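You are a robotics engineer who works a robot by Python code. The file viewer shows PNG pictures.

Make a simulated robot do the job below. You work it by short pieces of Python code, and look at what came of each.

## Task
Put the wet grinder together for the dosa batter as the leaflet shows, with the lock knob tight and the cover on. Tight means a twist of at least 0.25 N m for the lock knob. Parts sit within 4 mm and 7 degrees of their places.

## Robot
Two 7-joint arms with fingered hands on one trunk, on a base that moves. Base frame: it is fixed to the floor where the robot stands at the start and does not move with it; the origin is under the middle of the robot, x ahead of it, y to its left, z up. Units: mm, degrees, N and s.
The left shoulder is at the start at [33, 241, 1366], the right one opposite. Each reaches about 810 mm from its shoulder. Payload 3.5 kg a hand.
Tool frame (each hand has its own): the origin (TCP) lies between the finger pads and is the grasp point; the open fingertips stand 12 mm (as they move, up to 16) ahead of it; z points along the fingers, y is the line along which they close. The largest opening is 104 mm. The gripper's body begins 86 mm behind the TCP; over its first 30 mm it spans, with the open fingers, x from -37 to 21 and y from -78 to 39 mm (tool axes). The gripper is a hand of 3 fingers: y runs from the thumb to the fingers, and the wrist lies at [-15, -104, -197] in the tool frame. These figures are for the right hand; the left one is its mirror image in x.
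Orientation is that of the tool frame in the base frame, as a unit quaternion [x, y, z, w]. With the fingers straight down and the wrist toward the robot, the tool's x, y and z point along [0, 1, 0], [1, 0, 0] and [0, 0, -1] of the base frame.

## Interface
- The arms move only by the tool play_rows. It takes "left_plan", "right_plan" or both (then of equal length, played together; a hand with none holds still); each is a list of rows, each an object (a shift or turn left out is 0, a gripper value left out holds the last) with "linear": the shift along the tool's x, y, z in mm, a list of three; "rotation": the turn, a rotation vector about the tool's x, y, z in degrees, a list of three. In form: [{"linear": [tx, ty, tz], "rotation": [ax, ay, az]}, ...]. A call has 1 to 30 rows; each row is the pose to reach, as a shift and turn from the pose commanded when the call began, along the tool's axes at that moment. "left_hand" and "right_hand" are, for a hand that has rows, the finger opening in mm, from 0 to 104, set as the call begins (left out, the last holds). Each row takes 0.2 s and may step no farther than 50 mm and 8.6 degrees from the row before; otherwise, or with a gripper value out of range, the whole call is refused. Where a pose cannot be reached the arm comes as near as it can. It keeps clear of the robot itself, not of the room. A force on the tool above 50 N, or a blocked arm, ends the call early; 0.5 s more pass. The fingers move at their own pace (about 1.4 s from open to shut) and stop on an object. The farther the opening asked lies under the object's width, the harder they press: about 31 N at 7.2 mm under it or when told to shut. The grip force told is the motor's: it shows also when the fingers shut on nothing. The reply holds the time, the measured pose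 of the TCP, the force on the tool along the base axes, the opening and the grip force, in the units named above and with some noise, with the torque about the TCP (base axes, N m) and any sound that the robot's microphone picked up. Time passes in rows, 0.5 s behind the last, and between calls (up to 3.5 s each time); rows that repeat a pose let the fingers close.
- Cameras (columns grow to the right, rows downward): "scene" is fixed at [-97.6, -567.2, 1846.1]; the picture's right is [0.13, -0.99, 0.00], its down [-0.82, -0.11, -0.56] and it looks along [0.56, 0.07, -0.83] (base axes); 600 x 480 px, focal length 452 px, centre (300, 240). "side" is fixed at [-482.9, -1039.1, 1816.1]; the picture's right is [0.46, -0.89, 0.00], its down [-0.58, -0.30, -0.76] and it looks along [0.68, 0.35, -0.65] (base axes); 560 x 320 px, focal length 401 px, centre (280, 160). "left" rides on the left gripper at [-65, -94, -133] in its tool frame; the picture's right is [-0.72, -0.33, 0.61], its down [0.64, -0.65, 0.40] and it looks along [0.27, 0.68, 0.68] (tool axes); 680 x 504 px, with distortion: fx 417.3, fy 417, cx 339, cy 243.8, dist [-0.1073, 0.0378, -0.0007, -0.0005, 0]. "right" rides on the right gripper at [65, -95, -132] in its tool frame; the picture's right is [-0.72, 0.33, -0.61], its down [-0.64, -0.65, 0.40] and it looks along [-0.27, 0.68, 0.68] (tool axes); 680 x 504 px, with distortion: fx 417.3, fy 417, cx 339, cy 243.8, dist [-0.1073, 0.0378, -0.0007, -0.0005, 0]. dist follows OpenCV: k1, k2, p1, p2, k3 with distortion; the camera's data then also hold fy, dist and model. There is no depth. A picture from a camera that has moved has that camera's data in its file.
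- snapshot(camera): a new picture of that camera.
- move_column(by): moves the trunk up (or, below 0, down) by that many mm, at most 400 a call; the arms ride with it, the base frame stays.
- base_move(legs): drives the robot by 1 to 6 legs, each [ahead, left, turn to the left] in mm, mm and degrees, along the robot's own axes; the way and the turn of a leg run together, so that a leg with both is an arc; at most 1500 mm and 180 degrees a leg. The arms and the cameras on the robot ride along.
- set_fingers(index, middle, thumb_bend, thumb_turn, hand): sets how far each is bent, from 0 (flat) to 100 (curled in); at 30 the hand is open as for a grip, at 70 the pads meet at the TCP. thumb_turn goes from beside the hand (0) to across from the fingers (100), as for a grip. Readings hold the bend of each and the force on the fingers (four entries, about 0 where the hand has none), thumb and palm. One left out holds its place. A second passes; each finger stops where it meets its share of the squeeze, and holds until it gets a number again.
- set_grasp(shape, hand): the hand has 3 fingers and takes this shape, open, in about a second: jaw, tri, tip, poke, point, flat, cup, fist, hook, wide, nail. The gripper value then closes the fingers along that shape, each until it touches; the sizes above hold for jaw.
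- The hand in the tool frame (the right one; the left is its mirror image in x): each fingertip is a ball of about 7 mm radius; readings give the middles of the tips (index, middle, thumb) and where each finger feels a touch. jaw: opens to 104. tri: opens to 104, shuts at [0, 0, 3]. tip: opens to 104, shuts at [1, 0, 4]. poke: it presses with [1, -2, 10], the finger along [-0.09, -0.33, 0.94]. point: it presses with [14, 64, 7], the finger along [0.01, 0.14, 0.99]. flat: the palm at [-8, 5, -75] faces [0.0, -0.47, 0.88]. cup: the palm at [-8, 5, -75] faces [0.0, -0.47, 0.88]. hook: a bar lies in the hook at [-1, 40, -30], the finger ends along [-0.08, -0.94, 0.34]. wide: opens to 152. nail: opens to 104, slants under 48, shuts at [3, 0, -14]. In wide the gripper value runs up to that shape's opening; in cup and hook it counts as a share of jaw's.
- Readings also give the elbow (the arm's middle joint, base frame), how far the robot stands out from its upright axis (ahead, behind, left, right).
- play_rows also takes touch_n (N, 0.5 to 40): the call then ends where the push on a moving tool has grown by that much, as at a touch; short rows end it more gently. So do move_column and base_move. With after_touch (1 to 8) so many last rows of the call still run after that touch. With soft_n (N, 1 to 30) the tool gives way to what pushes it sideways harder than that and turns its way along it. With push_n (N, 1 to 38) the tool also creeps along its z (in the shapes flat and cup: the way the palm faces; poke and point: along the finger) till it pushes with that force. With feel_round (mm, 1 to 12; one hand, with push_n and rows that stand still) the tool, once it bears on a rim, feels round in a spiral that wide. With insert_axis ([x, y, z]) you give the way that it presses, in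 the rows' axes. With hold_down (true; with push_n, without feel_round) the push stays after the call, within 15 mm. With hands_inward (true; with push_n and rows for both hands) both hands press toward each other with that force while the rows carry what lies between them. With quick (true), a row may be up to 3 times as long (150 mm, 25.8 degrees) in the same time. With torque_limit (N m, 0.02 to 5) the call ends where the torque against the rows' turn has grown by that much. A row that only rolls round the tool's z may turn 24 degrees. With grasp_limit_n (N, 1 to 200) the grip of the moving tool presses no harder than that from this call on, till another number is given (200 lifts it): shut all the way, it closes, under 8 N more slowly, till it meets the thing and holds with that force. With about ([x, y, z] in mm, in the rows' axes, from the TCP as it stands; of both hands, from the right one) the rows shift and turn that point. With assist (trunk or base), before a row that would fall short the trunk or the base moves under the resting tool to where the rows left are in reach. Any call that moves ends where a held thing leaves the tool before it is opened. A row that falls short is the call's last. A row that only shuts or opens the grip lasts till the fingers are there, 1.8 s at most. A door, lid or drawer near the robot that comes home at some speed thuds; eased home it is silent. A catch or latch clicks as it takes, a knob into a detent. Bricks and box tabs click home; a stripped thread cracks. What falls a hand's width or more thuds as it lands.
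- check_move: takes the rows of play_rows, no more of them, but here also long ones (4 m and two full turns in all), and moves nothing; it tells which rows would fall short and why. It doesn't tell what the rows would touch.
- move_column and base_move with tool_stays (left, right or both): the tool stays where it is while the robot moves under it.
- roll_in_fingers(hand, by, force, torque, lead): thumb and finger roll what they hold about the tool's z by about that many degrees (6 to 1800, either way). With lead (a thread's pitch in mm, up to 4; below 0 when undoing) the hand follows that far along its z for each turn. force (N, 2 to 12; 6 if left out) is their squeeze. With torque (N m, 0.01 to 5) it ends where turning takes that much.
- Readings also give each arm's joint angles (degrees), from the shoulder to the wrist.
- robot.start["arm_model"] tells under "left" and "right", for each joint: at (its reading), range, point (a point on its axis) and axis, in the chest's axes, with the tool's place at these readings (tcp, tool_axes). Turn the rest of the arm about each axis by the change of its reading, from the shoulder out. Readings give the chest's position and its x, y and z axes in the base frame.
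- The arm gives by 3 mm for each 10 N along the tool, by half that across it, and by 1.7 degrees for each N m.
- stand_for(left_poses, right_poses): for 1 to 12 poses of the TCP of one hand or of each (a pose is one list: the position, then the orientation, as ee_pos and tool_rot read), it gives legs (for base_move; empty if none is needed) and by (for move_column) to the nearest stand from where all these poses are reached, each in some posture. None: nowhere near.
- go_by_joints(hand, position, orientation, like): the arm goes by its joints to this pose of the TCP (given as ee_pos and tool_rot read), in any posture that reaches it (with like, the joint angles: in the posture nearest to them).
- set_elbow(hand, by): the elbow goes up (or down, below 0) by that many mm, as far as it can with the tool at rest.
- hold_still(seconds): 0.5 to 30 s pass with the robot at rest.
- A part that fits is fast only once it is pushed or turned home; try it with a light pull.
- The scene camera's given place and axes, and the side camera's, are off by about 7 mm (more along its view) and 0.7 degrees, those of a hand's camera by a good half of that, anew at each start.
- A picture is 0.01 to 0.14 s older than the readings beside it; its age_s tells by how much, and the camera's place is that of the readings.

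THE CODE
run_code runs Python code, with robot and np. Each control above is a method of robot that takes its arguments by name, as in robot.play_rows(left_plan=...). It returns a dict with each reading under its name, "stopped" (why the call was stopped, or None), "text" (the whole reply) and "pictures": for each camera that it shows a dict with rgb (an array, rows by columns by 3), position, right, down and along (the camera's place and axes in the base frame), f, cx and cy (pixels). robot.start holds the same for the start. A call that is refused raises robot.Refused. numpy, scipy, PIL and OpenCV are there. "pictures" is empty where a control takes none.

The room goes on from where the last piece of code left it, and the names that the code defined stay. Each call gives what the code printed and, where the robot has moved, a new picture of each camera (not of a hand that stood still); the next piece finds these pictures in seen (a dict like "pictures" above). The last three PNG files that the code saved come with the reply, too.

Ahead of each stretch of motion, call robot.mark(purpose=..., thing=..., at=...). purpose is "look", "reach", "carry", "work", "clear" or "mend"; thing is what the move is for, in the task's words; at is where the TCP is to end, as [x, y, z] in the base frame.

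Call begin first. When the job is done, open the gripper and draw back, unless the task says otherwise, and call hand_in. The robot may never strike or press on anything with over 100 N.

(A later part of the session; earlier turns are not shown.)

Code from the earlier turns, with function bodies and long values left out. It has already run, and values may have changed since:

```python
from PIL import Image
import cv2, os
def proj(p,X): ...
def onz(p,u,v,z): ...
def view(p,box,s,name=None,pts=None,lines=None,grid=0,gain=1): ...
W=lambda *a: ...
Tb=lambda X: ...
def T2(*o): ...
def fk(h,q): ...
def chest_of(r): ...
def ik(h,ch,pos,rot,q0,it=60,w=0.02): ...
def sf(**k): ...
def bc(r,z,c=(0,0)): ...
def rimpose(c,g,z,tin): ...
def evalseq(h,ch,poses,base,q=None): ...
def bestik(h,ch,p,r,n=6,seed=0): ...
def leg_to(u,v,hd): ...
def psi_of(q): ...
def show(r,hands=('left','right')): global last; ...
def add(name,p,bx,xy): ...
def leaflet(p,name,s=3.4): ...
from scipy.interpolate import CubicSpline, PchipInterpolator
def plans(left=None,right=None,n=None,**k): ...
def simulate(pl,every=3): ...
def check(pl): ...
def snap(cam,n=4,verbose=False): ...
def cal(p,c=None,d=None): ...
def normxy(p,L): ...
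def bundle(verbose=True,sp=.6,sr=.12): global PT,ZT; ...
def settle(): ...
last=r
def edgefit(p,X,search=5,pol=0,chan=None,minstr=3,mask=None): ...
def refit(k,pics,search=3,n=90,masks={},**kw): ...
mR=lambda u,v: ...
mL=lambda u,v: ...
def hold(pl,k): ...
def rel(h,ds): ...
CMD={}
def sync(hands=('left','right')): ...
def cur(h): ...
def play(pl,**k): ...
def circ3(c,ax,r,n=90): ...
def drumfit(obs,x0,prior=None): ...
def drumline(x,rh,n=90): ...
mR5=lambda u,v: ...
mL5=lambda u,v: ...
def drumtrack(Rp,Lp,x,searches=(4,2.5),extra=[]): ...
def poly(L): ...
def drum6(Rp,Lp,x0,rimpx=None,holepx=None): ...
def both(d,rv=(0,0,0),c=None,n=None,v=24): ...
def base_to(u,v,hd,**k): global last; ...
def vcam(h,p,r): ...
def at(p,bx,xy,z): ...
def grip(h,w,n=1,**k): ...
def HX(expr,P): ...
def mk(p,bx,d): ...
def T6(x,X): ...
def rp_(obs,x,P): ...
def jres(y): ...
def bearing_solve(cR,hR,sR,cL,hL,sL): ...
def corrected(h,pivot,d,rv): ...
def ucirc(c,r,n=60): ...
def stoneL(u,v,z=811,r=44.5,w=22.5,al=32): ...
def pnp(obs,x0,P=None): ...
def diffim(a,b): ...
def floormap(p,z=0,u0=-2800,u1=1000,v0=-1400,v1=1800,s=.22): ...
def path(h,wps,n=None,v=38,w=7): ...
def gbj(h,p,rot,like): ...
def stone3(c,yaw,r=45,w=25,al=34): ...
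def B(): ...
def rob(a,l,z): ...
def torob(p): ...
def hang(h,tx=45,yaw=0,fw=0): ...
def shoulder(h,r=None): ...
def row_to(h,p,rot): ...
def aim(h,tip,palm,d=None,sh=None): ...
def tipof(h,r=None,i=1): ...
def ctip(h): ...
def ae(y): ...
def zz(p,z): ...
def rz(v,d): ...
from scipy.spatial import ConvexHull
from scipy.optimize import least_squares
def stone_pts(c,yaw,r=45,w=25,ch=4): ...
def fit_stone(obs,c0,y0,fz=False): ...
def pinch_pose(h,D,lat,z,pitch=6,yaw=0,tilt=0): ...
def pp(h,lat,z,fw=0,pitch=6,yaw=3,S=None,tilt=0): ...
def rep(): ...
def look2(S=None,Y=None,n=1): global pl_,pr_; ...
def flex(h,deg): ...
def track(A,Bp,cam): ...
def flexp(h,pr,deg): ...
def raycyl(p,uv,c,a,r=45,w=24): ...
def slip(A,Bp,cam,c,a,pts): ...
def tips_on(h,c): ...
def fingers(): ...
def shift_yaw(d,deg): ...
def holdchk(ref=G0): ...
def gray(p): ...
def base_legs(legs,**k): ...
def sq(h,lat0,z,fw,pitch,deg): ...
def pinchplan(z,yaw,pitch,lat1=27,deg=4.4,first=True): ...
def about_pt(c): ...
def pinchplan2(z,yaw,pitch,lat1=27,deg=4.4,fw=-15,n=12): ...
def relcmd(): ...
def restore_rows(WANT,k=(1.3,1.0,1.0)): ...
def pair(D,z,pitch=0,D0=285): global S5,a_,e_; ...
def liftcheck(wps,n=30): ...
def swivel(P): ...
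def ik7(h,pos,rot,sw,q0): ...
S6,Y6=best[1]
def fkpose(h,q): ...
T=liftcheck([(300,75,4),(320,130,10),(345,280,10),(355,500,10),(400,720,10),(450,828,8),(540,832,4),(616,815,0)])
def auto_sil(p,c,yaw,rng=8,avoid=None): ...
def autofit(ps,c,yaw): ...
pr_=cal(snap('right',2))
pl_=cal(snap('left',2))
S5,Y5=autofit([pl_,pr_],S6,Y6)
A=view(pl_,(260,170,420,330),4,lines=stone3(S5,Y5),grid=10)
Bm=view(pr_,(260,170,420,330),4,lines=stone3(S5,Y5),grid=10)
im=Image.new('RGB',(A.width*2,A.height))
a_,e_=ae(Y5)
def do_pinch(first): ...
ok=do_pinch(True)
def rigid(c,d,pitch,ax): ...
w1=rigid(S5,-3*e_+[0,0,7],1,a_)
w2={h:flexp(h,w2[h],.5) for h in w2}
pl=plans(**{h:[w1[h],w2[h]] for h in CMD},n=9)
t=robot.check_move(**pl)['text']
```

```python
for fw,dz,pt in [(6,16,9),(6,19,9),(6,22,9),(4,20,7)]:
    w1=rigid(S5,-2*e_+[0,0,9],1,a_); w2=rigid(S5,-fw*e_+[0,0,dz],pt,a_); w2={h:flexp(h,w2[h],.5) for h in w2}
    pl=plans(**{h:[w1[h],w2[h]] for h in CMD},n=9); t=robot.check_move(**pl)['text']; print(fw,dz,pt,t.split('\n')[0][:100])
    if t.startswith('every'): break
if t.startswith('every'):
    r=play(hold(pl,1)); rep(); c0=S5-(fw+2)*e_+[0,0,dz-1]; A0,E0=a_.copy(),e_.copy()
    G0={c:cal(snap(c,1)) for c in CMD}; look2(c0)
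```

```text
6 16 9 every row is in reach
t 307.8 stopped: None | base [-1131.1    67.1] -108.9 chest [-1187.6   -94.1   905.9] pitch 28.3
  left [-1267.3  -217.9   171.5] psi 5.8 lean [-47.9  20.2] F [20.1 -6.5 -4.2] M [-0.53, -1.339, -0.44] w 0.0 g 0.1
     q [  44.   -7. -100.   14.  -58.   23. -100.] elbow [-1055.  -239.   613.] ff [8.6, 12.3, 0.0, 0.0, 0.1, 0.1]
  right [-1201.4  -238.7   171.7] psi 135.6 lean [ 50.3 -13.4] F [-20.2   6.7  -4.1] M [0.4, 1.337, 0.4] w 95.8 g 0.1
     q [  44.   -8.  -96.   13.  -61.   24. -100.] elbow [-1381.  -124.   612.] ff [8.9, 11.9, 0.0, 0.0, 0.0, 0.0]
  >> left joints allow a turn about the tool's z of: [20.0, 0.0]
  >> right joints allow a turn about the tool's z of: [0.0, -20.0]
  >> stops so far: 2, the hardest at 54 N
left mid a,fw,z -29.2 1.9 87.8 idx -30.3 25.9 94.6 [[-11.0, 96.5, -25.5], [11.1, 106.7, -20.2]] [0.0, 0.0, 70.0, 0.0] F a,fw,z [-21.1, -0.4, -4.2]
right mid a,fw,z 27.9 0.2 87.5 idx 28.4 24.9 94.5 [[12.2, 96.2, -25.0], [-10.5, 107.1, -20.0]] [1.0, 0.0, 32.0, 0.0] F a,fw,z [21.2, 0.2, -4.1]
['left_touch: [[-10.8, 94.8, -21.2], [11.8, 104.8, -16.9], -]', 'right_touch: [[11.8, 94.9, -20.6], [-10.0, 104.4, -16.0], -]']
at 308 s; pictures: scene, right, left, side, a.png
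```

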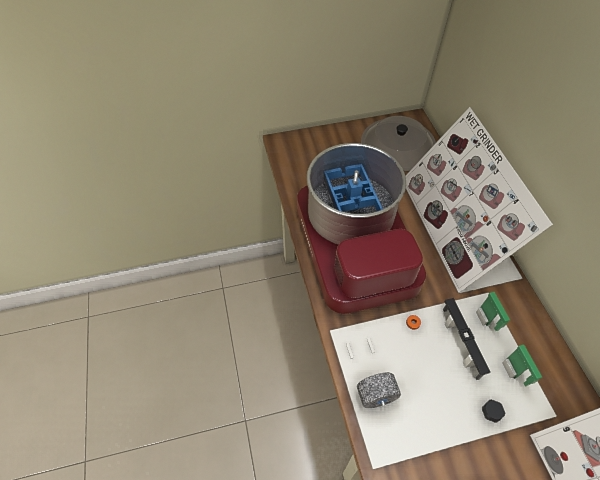

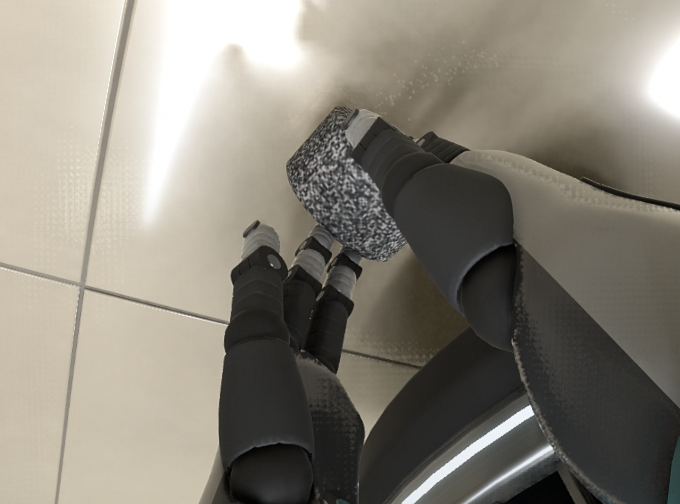

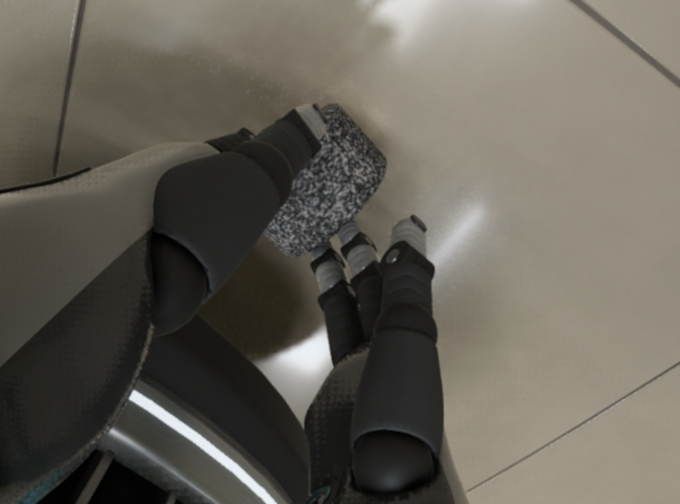

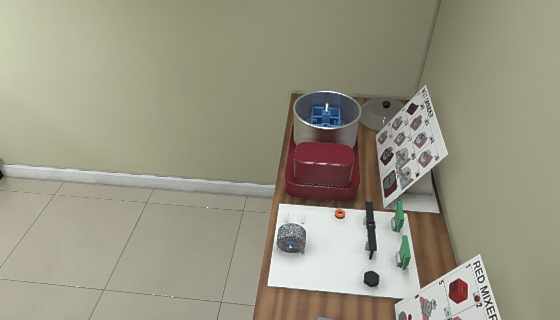

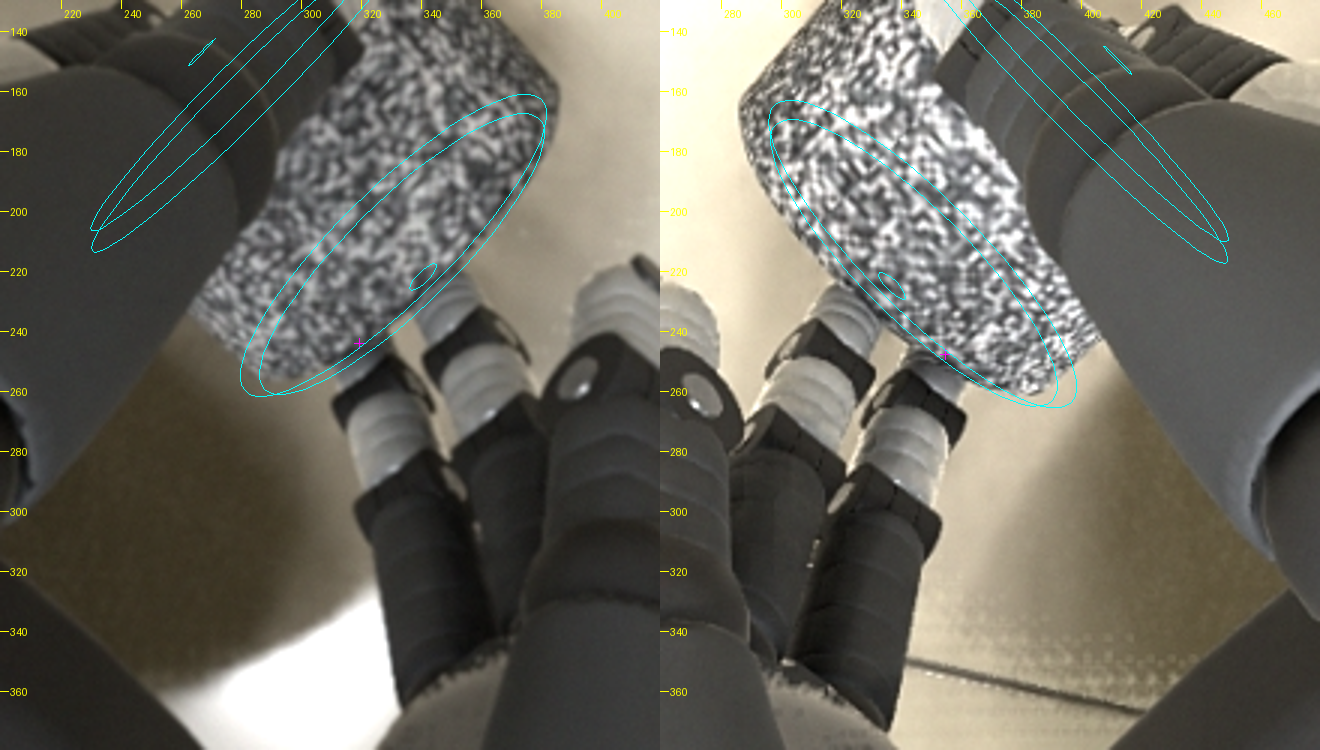

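```python
sc=cal(snap('scene',3))
for uv in [(88.5,316),(229,292),(85,462),(244,420),(0,331)]: print('scene',uv,Tb(onz(sc,*uv,0)).round())
for uv in [(84,285),(131,0),(61,500),(0,263),(400,362)]: print('right',uv,Tb(onz(G0['right'],*uv,0)).round())
view(sc,(0,270,330,480),3,'a.png',grid=20); view(G0['right'],(0,200,200,400),3,'b.png',grid=20)
```

```text
scene (88.5, 316) [784. 204.   0.]
scene (229, 292) [ 748. -422.    0.]
scene (85, 462) [176. 211.   0.]
scene (244, 420) [ 176. -388.    0.]
scene (0, 331) [806. 578.   0.]
right (84, 285) [-1036.  -380.     0.]
right (131, 0) [-1268.  -380.     0.]
right (61, 500) [-643. -380.    0.]
right (0, 263) [-1036.  -448.     0.]
right (400, 362) [-1032.   -64.     0.]
at 308 s; pictures: a.png, b.png
```

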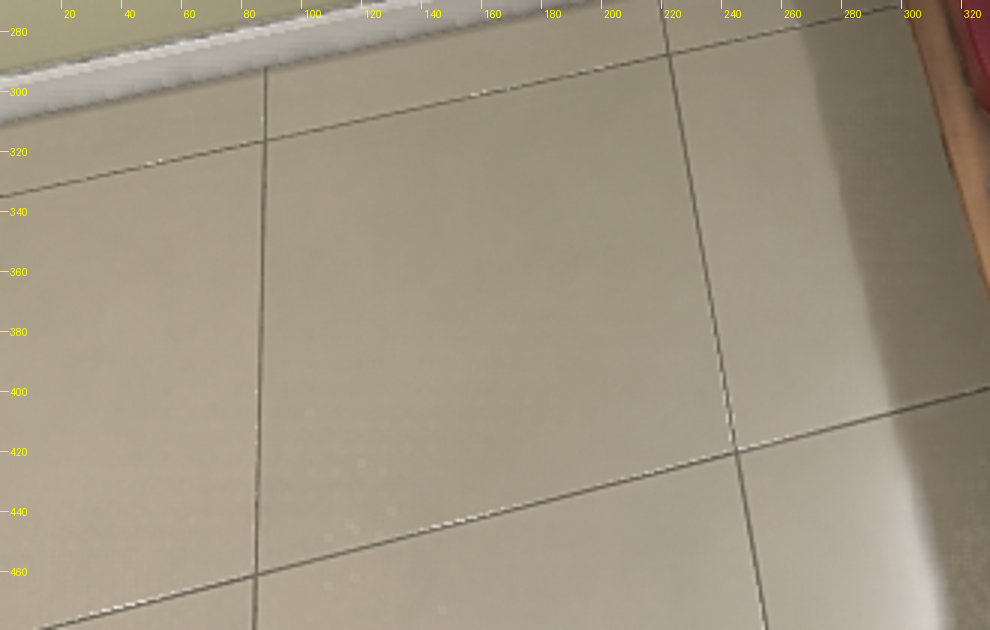

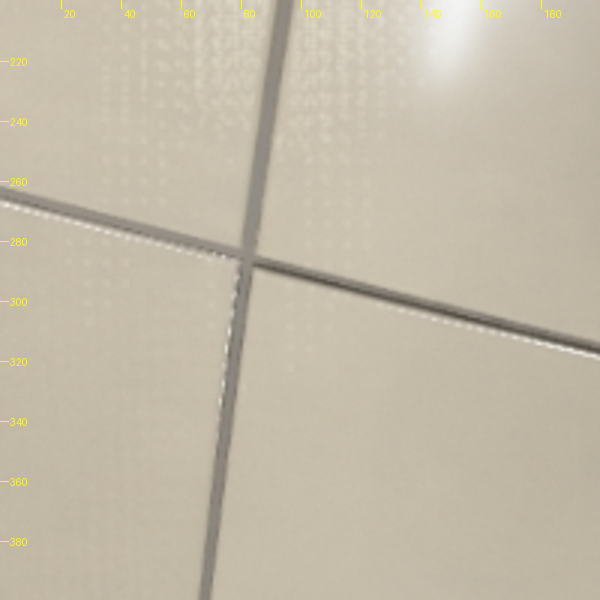

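```python
robot.mark(purpose='mend',thing='fallen roller stone, back to the mat',at=[float(a) for a in W(77,-415,172)])
print(leg_to(77,-127,-90))
r=base_to(77,-127,-90); G=holdchk(G0); print(torob(tipof('left')),torob(tipof('right')))
```

```text
[-6.915759614830403, 1229.1676443937718, 18.89999999999999]
t 313.9 stopped: None | base [  66.9 -126.5] -90.2 chest [  67.1 -295.6  905.3] pitch 28.2
  left [  31.8 -438.9  170.8] psi 24.1 lean [-51.8   3.7] F [21.5 -0.3 -3.6] M [-0.179, -1.51, -0.56] w 0.0 g 0.1
     q [  44.   -7. -100.   14.  -58.   23. -100.] elbow [ 241. -390.  610.] ff [7.9, 13.9, 0.0, 0.0, 0.0, 0.1]
  right [  98.1 -438.5  173.2] psi 154.5 lean [51.9  3.6] F [-21.2   1.7  -4.9] M [0.002, 1.526, 0.42] w 95.8 g 0.0
     q [ 44.  -7. -97.  15. -62.  24. -98.] elbow [-112. -389.  610.] ff [7.0, 14.6, 0.1, 0.0, 0.0, 0.1]
  >> stops so far: 2, the hardest at 54 N
left (294, np.float64(0.06), 'rot', [-1.55, -0.61, -1.86], 'at tips (a,fw,z)', [[0.63, 0.57, 0.97], [1.27, 0.85, 0.35]])
right (243, np.float64(0.05), 'rot', [-1.52, -0.45, -2.09], 'at tips (a,fw,z)', [[-1.19, -0.53, 1.01], [-0.43, -0.26, 0.4]])
{'left': [7.9, 13.9], 'right': [7.0, 14.6]} {'left': [21.5, -0.3, -3.6], 'right': [-21.2, 1.7, -4.9]}
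[282.2  29.4  88.2] [280.6 -30.1  90.5]
at 314 s; pictures: scene, right, left, side
```

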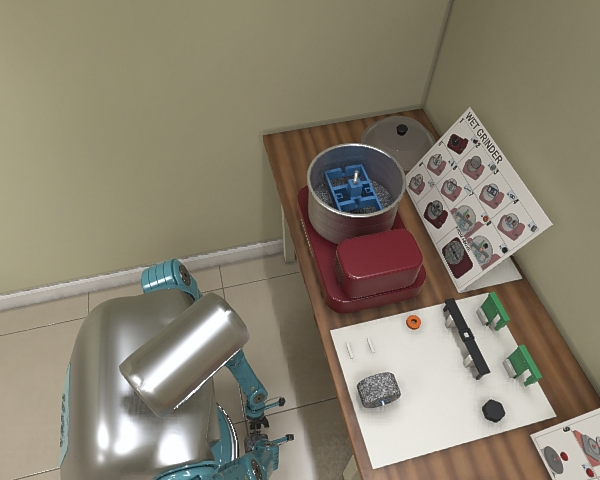

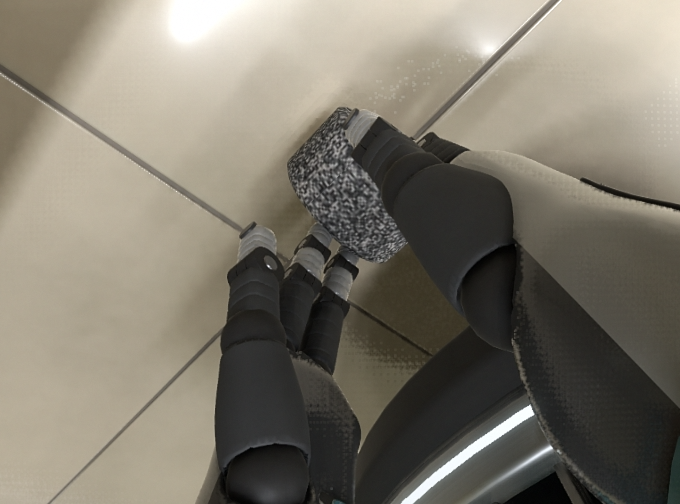

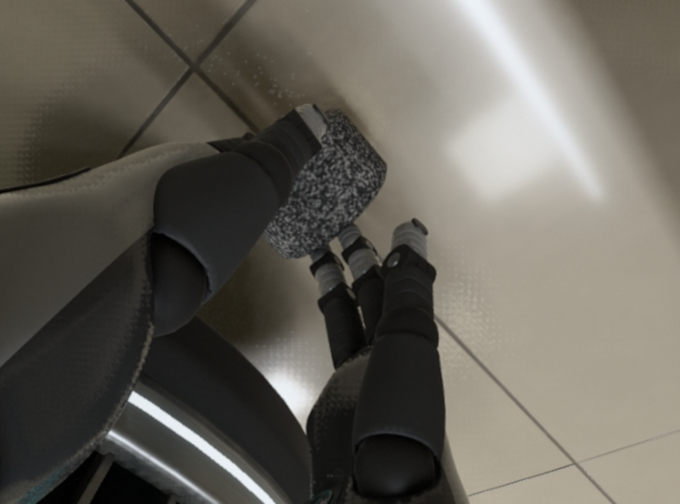

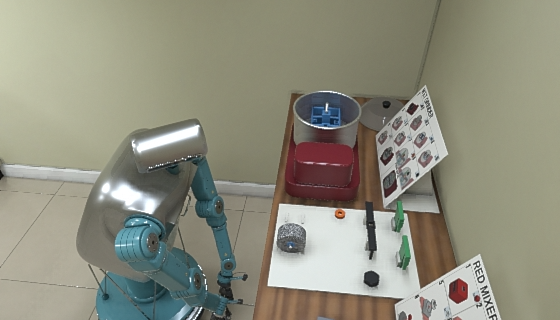

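```python
sync()
mid=(tipof('left')+tipof('right'))/2; Y5=B()[2]+270; a_,e_=ae(Y5); S5=zz(mid-9.5*e_,45); print(torob(S5))
kw=dict(fw=-16,pitch=8.5,yaw=2)
pl=plans(**{h:rel(h,[s*1*-a_+[0,0,-5],s*9*-a_+[0,0,-8]])+[pp(h,42,69,**kw)] for h,s in(('left',1),('right',-1))},n=9,v=4,w=3); t=robot.check_move(**pl)['text']; print(t.split('\n')[0][:150])
print([np.round(x['linear'],1).tolist() for x in pl['left_plan']])
```

```text
cmd left [  32.  -439.6  171.5] 24.21 [-51.84, 3.54]
cmd right [  98.6 -438.7  171.9] 154.63 [51.86, 3.74]
[290.9  -0.4  45. ]
left hand would fall short: row 2, 3, 4, 5, 6, 7 (row 2: the arm is stretched; short by 5.0 mm and 0.0 degrees; another posture of the arm reaches the
[[-0.3, 1.4, 0.6], [-1.0, 4.9, 1.2], [-1.6, 8.9, -2.7], [-1.8, 11.8, -5.0], [0.0, 14.4, -5.2], [4.0, 17.2, -5.0], [9.9, 20.3, -4.4], [15.2, 22.6, -3.6], [17.1, 23.4, -3.3]]
at 314 s; pictures: scene, side
```

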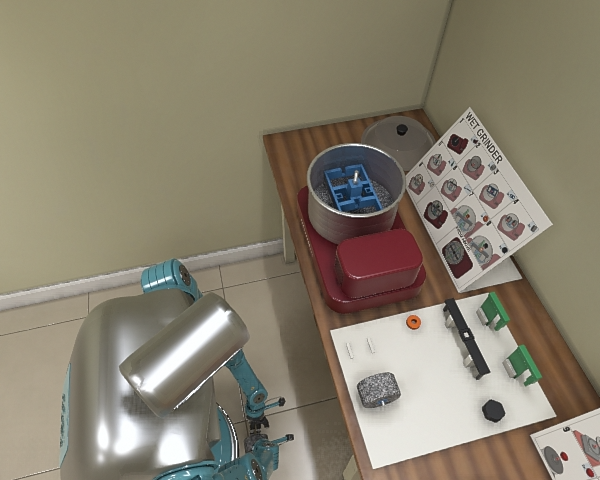

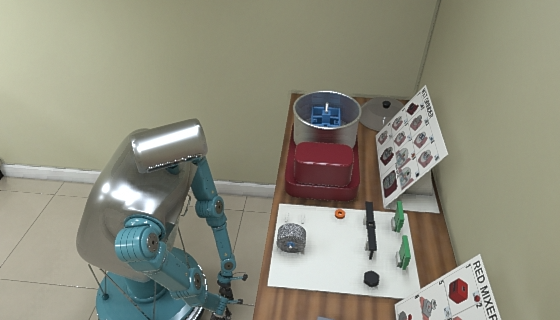

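```python
pl=plans(**{h:rel(h,[s*4*-a_+[0,0,-1],s*12*-a_+[0,0,-2]])+[pp(h,44,72,**kw)] for h,s in(('left',1),('right',-1))},n=10,v=4,w=3); t=robot.check_move(**pl)['text']; print(t.split('\n')[0][:150])
if t.startswith('every'):
    r=play(hold(pl,2)); rep(); look2(n=1)
```

```text
every row is in reach
t 316.7 stopped: None | base [  66.7 -126.5] -90.2 chest [  66.7 -295.4  905.4] pitch 28.2
  left [  45.7 -418.5  158.1] psi 7.3 lean [-51.2   0. ] F [-0.1 -0.9 -1. ] M [-0.004, -0.009, -0.01] w 0.0 g 0.0
     q [  41.   -2. -103.   24.  -62.    8.  -98.] elbow [ 268. -372.  600.] ff [0.0, 0.0, 0.0, 0.1, 0.0, 0.0]
  right [  84.9 -418.2  158.3] psi 171.9 lean [51.3 -0.7] F [0.4 0.4 0.3] M [-0.009, -0.05, 0.01] w 0.0 g 0.1
     q [  40.   -2. -100.   24.  -67.    8.  -96.] elbow [-138. -368.  600.] ff [0.0, 0.0, 0.0, 0.1, 0.0, 0.0]
  >> left joints allow a turn about the tool's z of: [10.0, -10.0]
  >> right joints allow a turn about the tool's z of: [10.0, -10.0]
  >> stops so far: 2, the hardest at 54 N
left mid a,fw,z -41.8 -16.0 73.7 idx -45.2 7.8 82.7 [[-12.3, 96.0, -24.4], [11.1, 103.9, -17.4]] [0.0, 0.0, 70.0, 0.0] F a,fw,z [0.1, 0.9, -1.0]
right mid a,fw,z 40.1 -16.9 74.0 idx 46.0 6.4 83.1 [[11.8, 95.8, -25.1], [-11.2, 102.8, -16.0]] [0.0, 1.0, 32.0, 0.0] F a,fw,z [-0.4, -0.4, 0.3]
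[]
at 317 s; pictures: scene, right, left, side, a.png
```

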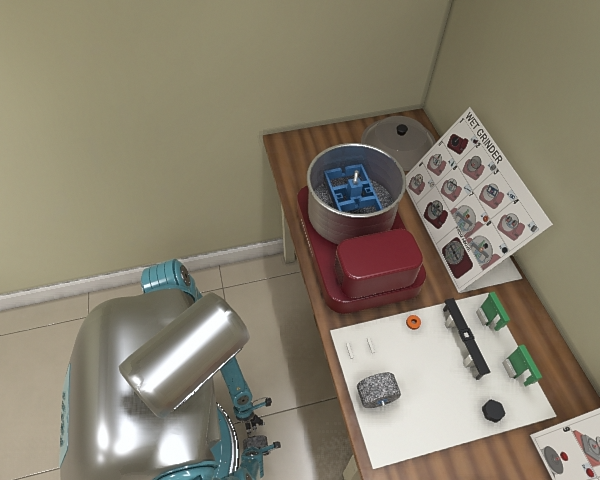

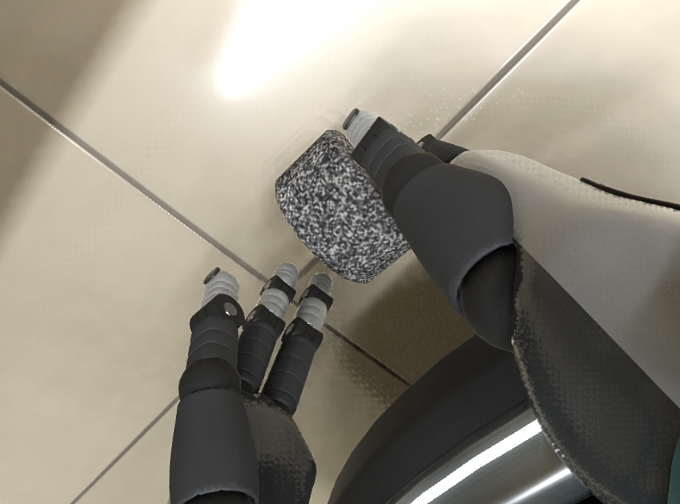

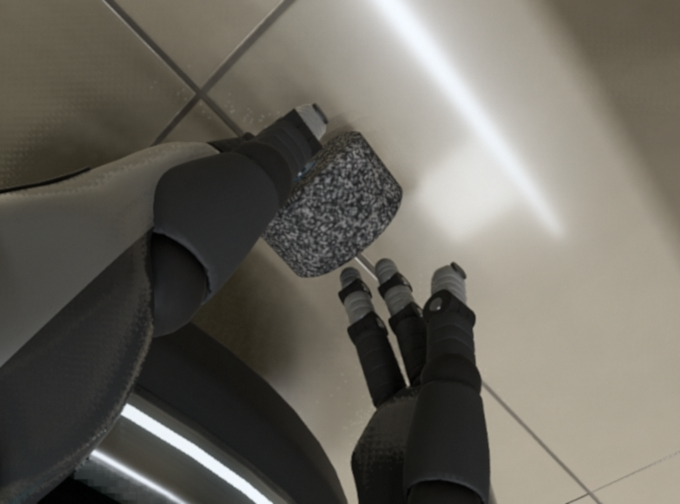

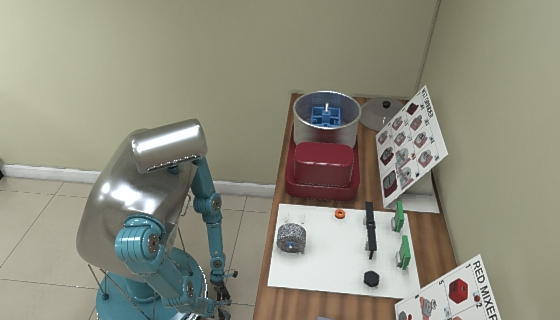

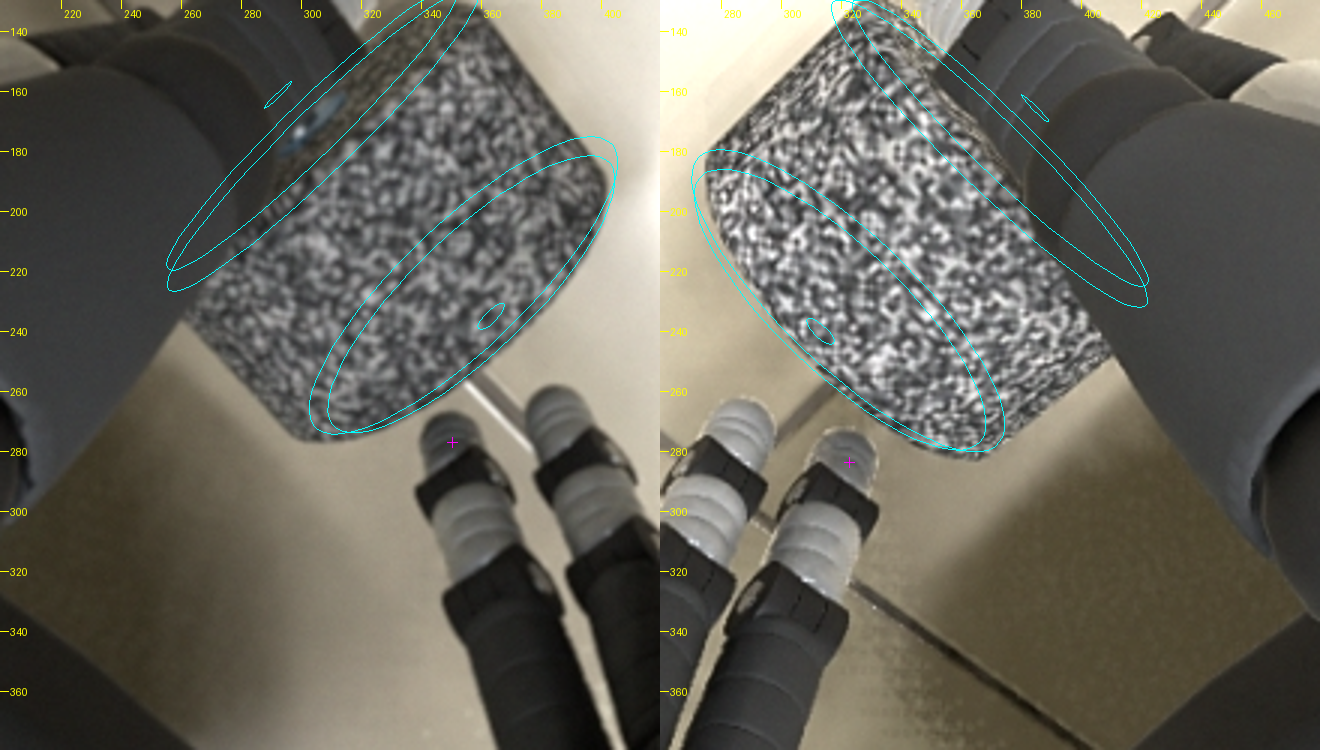

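```python
pr_=cal(snap('right',2)); pl_=cal(snap('left',2))
S5,Y5=autofit([pl_,pr_],S5,Y5); print(torob(S5),Y5-270-B()[2])
sc=cal(snap('scene',4)); sd=cal(snap('side',4))
L=stone3(np.array([77,-739.5,811]),0)+[W(np.array([[-200,-660,766],[600,-669,766]]))]
A=view(sc,(315,300,415,420),6,lines=L,grid=10); Bm=view(sd,(255,180,335,276),7.5,lines=L,grid=10)
im=Image.new('RGB',(A.width+Bm.width,A.height)); im.paste(A,(0,0)); im.paste(Bm,(A.width,0)); im.save('a.png')
view(sc,(330,325,390,375),12,'b.png',grid=5,gain=.9)
```

```text
stone [65.3, -414.7, 45.0] 176.0 n [34, 28] med res 0.89
[288.1  -0.4  45. ] -3.7708074761251567
at 317 s; pictures: a.png, b.png
```

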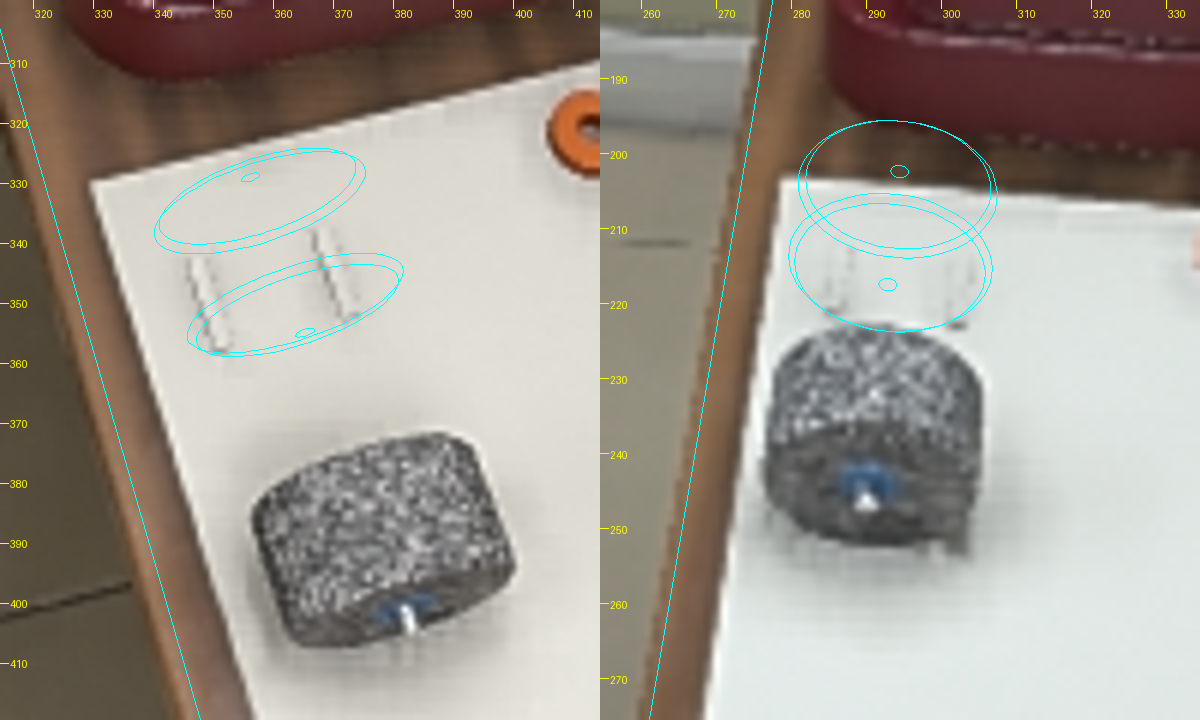

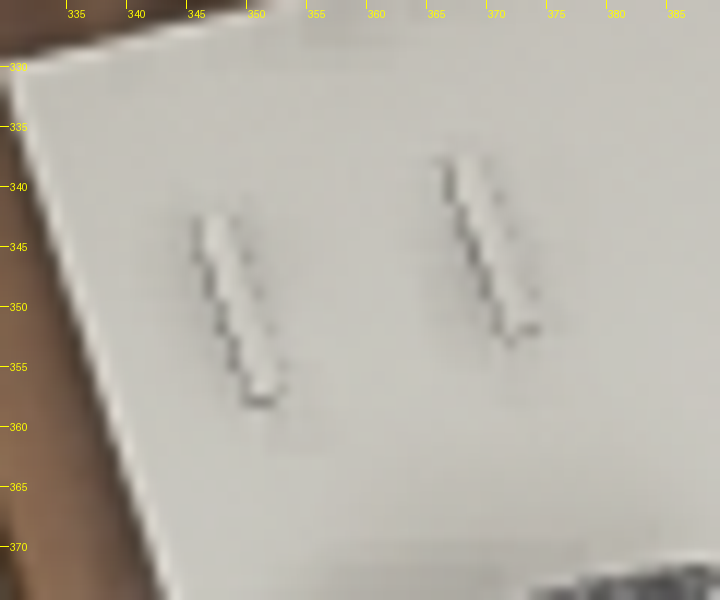

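```python
print(Tb(onz(sc,349.3,349.8,772)),Tb(onz(sc,369.8,344.8,772)))
r=base_legs([[8,0,0]]); sync()
pr_=cal(snap('right',2)); pl_=cal(snap('left',2))
S5,Y5=autofit([pl_,pr_],S5,Y5); print(torob(S5),Y5-270-B()[2])
CHK=np.array([77,-739.5,811]); print(torob(CHK),torob([77,-658,766]))
T=liftcheck([(290,62,6),(305,130,9),(325,280,9),(332,500,9),(375,720,9),(430,835,9),(530,838,6),(606,815,3)]); print(T.round()[::3].tolist())
```

```text
[  78.1 -714.5  772. ] [  77.8 -768.2  772. ]
t 317.4 stopped: None | base [  64.4 -136.3] -90.0 chest [  67.2 -303.8  906.2] pitch 28.2
  left [  46.9 -425.7  157.5] psi 7.3 lean [-51.2   0. ] F [ 0.3 -0.4  0.5] M [-0.015, 0.017, 0.0] w 0.0 g 0.0
     q [  41.   -2. -103.   24.  -62.    8.  -98.] elbow [ 268. -378.  602.] ff [0.0, 0.1, 0.0, 0.0, 0.0, 0.1]
  right [  84.2 -426.   158. ] psi 171.9 lean [51.3 -0.6] F [-0.1  0.7  0.4] M [0.002, 0.032, 0.0] w 0.0 g 0.1
     q [  40.   -2. -100.   24.  -67.    8.  -96.] elbow [-139. -377.  599.] ff [0.0, 0.0, 0.0, 0.0, 0.0, 0.0]
  >> stops so far: 2, the hardest at 54 N
cmd left [  45.9 -426.6  158.9] 7.26 [-51.29, -0.01]
cmd right [  84.2 -426.4  158.6] 171.87 [51.34, -0.71]
stone [65.7, -413.8, 45.0] 175.9 n [25, 18] med res 1.03
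[277.6   1.4  45. ] -4.104003813925829
[603.2  12.6 811. ] [521.7  12.6 766. ]
['every row is in reach']
[[290.0, 62.0, 6.0], [310.0, 160.0, 9.0], [324.0, 260.0, 9.0], [328.0, 361.0, 9.0], [330.0, 461.0, 9.0], [338.0, 561.0, 9.0], [359.0, 661.0, 9.0], [387.0, 763.0, 9.0], [438.0, 836.0, 9.0], [542.0, 837.0, 6.0]]
at 317 s; pictures: scene, right, left, side
```

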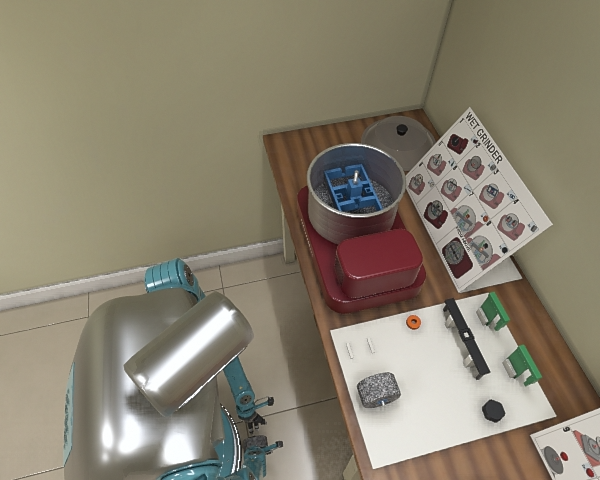

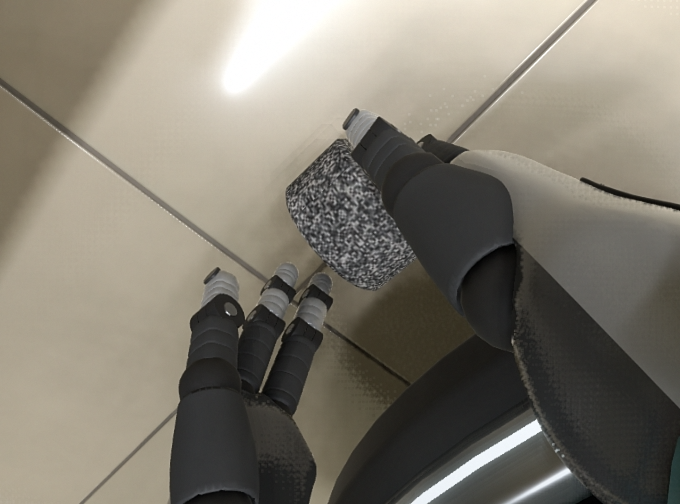

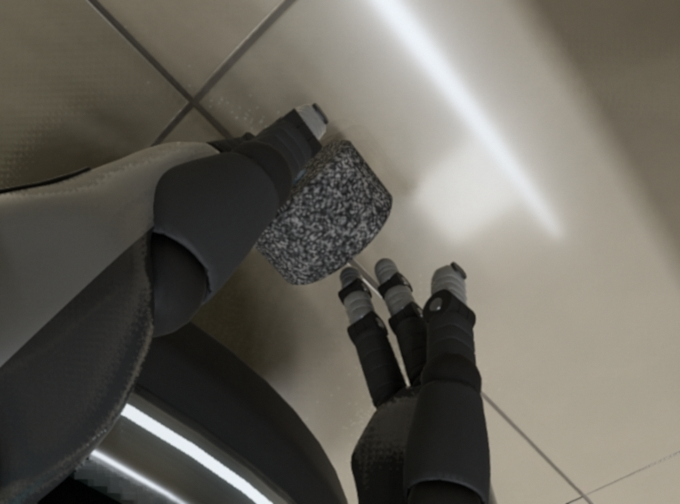

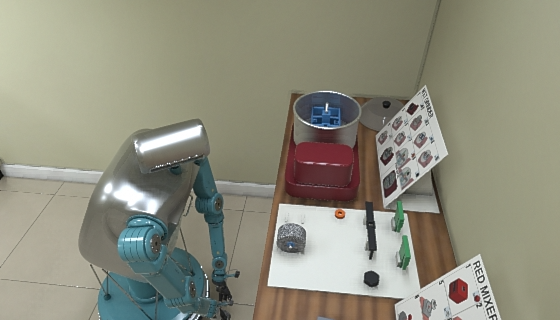

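```python
CH=chest_of(last)
def simlift(wps,q0,n=60,h='left'):
    Y=np.array(wps,float); s=np.r_[0,np.cumsum(np.linalg.norm(np.diff(Y[:,:2],axis=0),axis=1))]; T=PchipInterpolator(s,Y)(np.linspace(0,s[-1],n)); q=np.array(q0,float)
    for i,t in enumerate(T):
        p,rot=pair(*t,D0=279)[h]; q,e,m,P=ik(h,CH,W(p),rot,q,it=12); el=torob(P[3])
        if i%4==0 or i==n-1: print(t.round().tolist(),q.round().astype(int).tolist(),round(e),'elb',el.round().tolist(),'sw',round(swivel(fk(h,q)[2])),'edge dist',round(np.hypot(max(522-el[0],0),max(el[2]-766,690-el[2],0))))
simlift([(290,62,6),(305,130,9),(325,280,9),(332,500,9),(375,720,9),(430,835,9),(530,838,6),(606,815,3)],[44,-7,-100,14,-58,23,-100])
```

```text
[290.0, 62.0, 6.0] [44, -2, -102, 28, -64, 16, -91] 0 elb [264.0, 205.0, 607.0] sw 12 edge dist 271
[304.0, 126.0, 9.0] [58, 11, -113, 62, -109, 17, -28] 0 elb [326.0, 275.0, 630.0] sw 23 edge dist 205
[315.0, 191.0, 9.0] [54, 21, -96, 83, -128, 35, -19] 0 elb [311.0, 326.0, 634.0] sw 6 edge dist 218
[323.0, 257.0, 9.0] [54, 27, -88, 99, -133, 47, -14] 0 elb [310.0, 352.0, 643.0] sw -1 edge dist 218
[327.0, 323.0, 9.0] [56, 30, -85, 113, -134, 57, -7] 0 elb [318.0, 367.0, 654.0] sw -5 edge dist 207
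[328.0, 389.0, 9.0] [61, 31, -83, 125, -131, 66, 1] 0 elb [339.0, 373.0, 670.0] sw -7 edge dist 184
[330.0, 455.0, 9.0] [70, 30, -82, 134, -125, 72, 10] 0 elb [373.0, 370.0, 695.0] sw -9 edge dist 149
[333.0, 520.0, 9.0] [83, 28, -80, 140, -115, 75, 19] 0 elb [415.0, 361.0, 738.0] sw -11 edge dist 107
[342.0, 586.0, 9.0] [97, 27, -77, 141, -101, 74, 26] 0 elb [450.0, 355.0, 801.0] sw -15 edge dist 80
[356.0, 651.0, 9.0] [110, 27, -72, 138, -86, 72, 26] 0 elb [465.0, 355.0, 866.0] sw -20 edge dist 115
[373.0, 714.0, 9.0] [120, 27, -67, 131, -72, 74, 22] 0 elb [467.0, 354.0, 916.0] sw -24 edge dist 160
[395.0, 787.0, 9.0] [129, 25, -62, 119, -61, 79, 17] 0 elb [462.0, 347.0, 962.0] sw -28 edge dist 204
[429.0, 835.0, 9.0] [134, 23, -62, 106, -56, 85, 10] 0 elb [458.0, 338.0, 988.0] sw -28 edge dist 231
[491.0, 838.0, 7.0] [135, 22, -66, 94, -57, 88, -1] 0 elb [460.0, 330.0, 992.0] sw -24 edge dist 234
[559.0, 834.0, 5.0] [136, 19, -71, 81, -59, 89, -14] 0 elb [463.0, 313.0, 996.0] sw -19 edge dist 237
[606.0, 815.0, 3.0] [135, 16, -74, 72, -61, 88, -22] 0 elb [468.0, 301.0, 991.0] sw -16 edge dist 231
at 317 s; pictures: none, as the robot has not moved
```

```python
for Df,pf in ((660,3),(675,3),(660,7),(690,0)):
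    print(Df,pf); T=liftcheck([(290,62,6),(305,130,9),(330,280,9),(345,500,9),(400,720,9),(470,835,9),(570,838,6),(Df,812,pf)])
```

```text
660 3
['every row is in reach']
675 3
['every row is in reach']
660 7
['every row is in reach']
690 0
['every row is in reach']
at 317 s; pictures: scene, side
```

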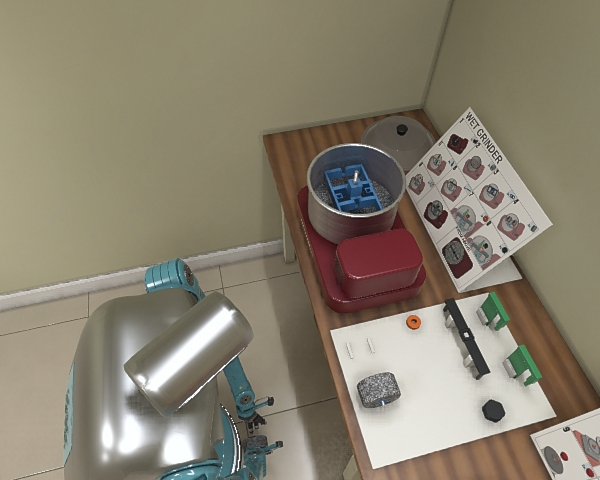

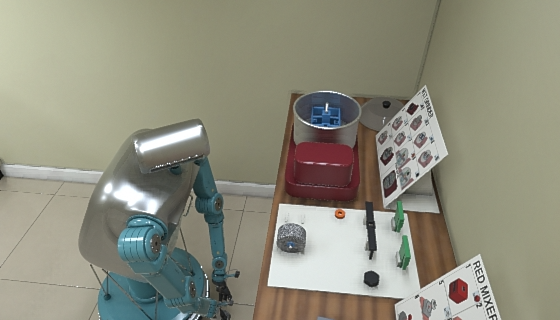

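```python
Y5=B()[2]+270; a_,e_=ae(Y5)
def do_pinch(fw=-15):
    for z,yw,pt in [(69,2,8.5),(69.5,2,8.5),(70,2,8.5),(69.5,2,9),(70,2,9),(70.5,2,9),(70.5,3,9),(70.5,2,9.5)]:
        kw=dict(fw=fw,pitch=pt,yaw=yw)
        pl=plans(**{h:[pp(h,38,z-1,**kw),pp(h,31,z-.5,**kw),pp(h,27,z+.5,**kw),flexp(h,pp(h,27,z+1,fw=fw,pitch=pt,yaw=yw),4.5)] for h in CMD},n=14,v=8,w=1)
        t=robot.check_move(**pl)['text']; print(z,yw,pt,t.split('\n')[0][:130])
        if t.startswith('every'):
            r=play(hold(pl,3)); rep()
            return min(sum(r[h+'_finger forces'][:2]) for h in CMD)>15 and min(min(r[h+'_finger forces'][:2]) for h in CMD)>5
    return False
ok=do_pinch(); print(ok); look2()
```

```text
69 2 8.5 left hand would fall short: row 4, 5, 6, 7, 8, 9, 10, 11 (row 4: the arm is stretched; short by 4.0 mm and 0.0 degrees; no clear p
69.5 2 8.5 every row is in reach
t 321.4 stopped: None | base [  64.3 -136.1] -90.0 chest [  67.2 -303.8  906.1] pitch 28.2
  left [  33.5 -416.5  157.7] psi 8.9 lean [-51.4   0.1] F [ 1.4 -0.5 -0.1] M [-0.011, -0.082, -0.01] w 0.0 g 0.2
     q [  40.  -10. -122.   10.  -10.   11. -132.] elbow [ 231. -369.  605.] ff [0.1, 0.8, 0.1, 0.0, 0.1, 0.1]
  right [ 100.1 -417.3  157.5] psi 171.1 lean [51.2  0.1] F [-3.8 -0.   0.5] M [0.003, 0.332, 0.03] w 0.0 g 0.0
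     q [  42.  -10. -134.   12.    6.   10. -135.] elbow [-101. -368.  608.] ff [1.0, 2.5, 0.0, 0.1, 0.0, 0.1]
  >> left hand out of reach, approached as far as the arm can: row 6 (row 6: the arm is stretched; short by 5.0 mm and 0.0 degrees)
  >> left joints allow a turn about the tool's z of: [0.0, 0.0]
  >> right joints allow a turn about the tool's z of: [0.0, 0.0]
  >> stops so far: 2, the hardest at 54 N
cmd left [  33.2 -416.8  157. ] 9.17 [-51.35, -0.01]
cmd right [ 102.6 -417.6  156.8] 170.86 [51.4, 0.0]
left mid a,fw,z -32.2 -16.1 71.3 idx -32.4 8.4 81.8 [[-12.3, 96.0, -24.4], [11.5, 107.0, -19.6]] [0.0, 0.0, 70.0, 0.0] F a,fw,z [-1.4, 0.5, -0.1]
right mid a,fw,z 29.7 -15.8 72.0 idx 31.7 9.1 81.7 [[12.4, 96.7, -25.1], [-11.9, 106.2, -18.9]] [0.0, 0.0, 32.0, 0.0] F a,fw,z [3.8, 0.0, 0.5]
['left_touch: [-, [12.5, 104.5, -14.9], -]', 'right_touch: [[11.3, 94.1, -20.5], [-9.6, 104.5, -13.9], -]']
False
at 321 s; pictures: scene, right, left, side, a.png
```

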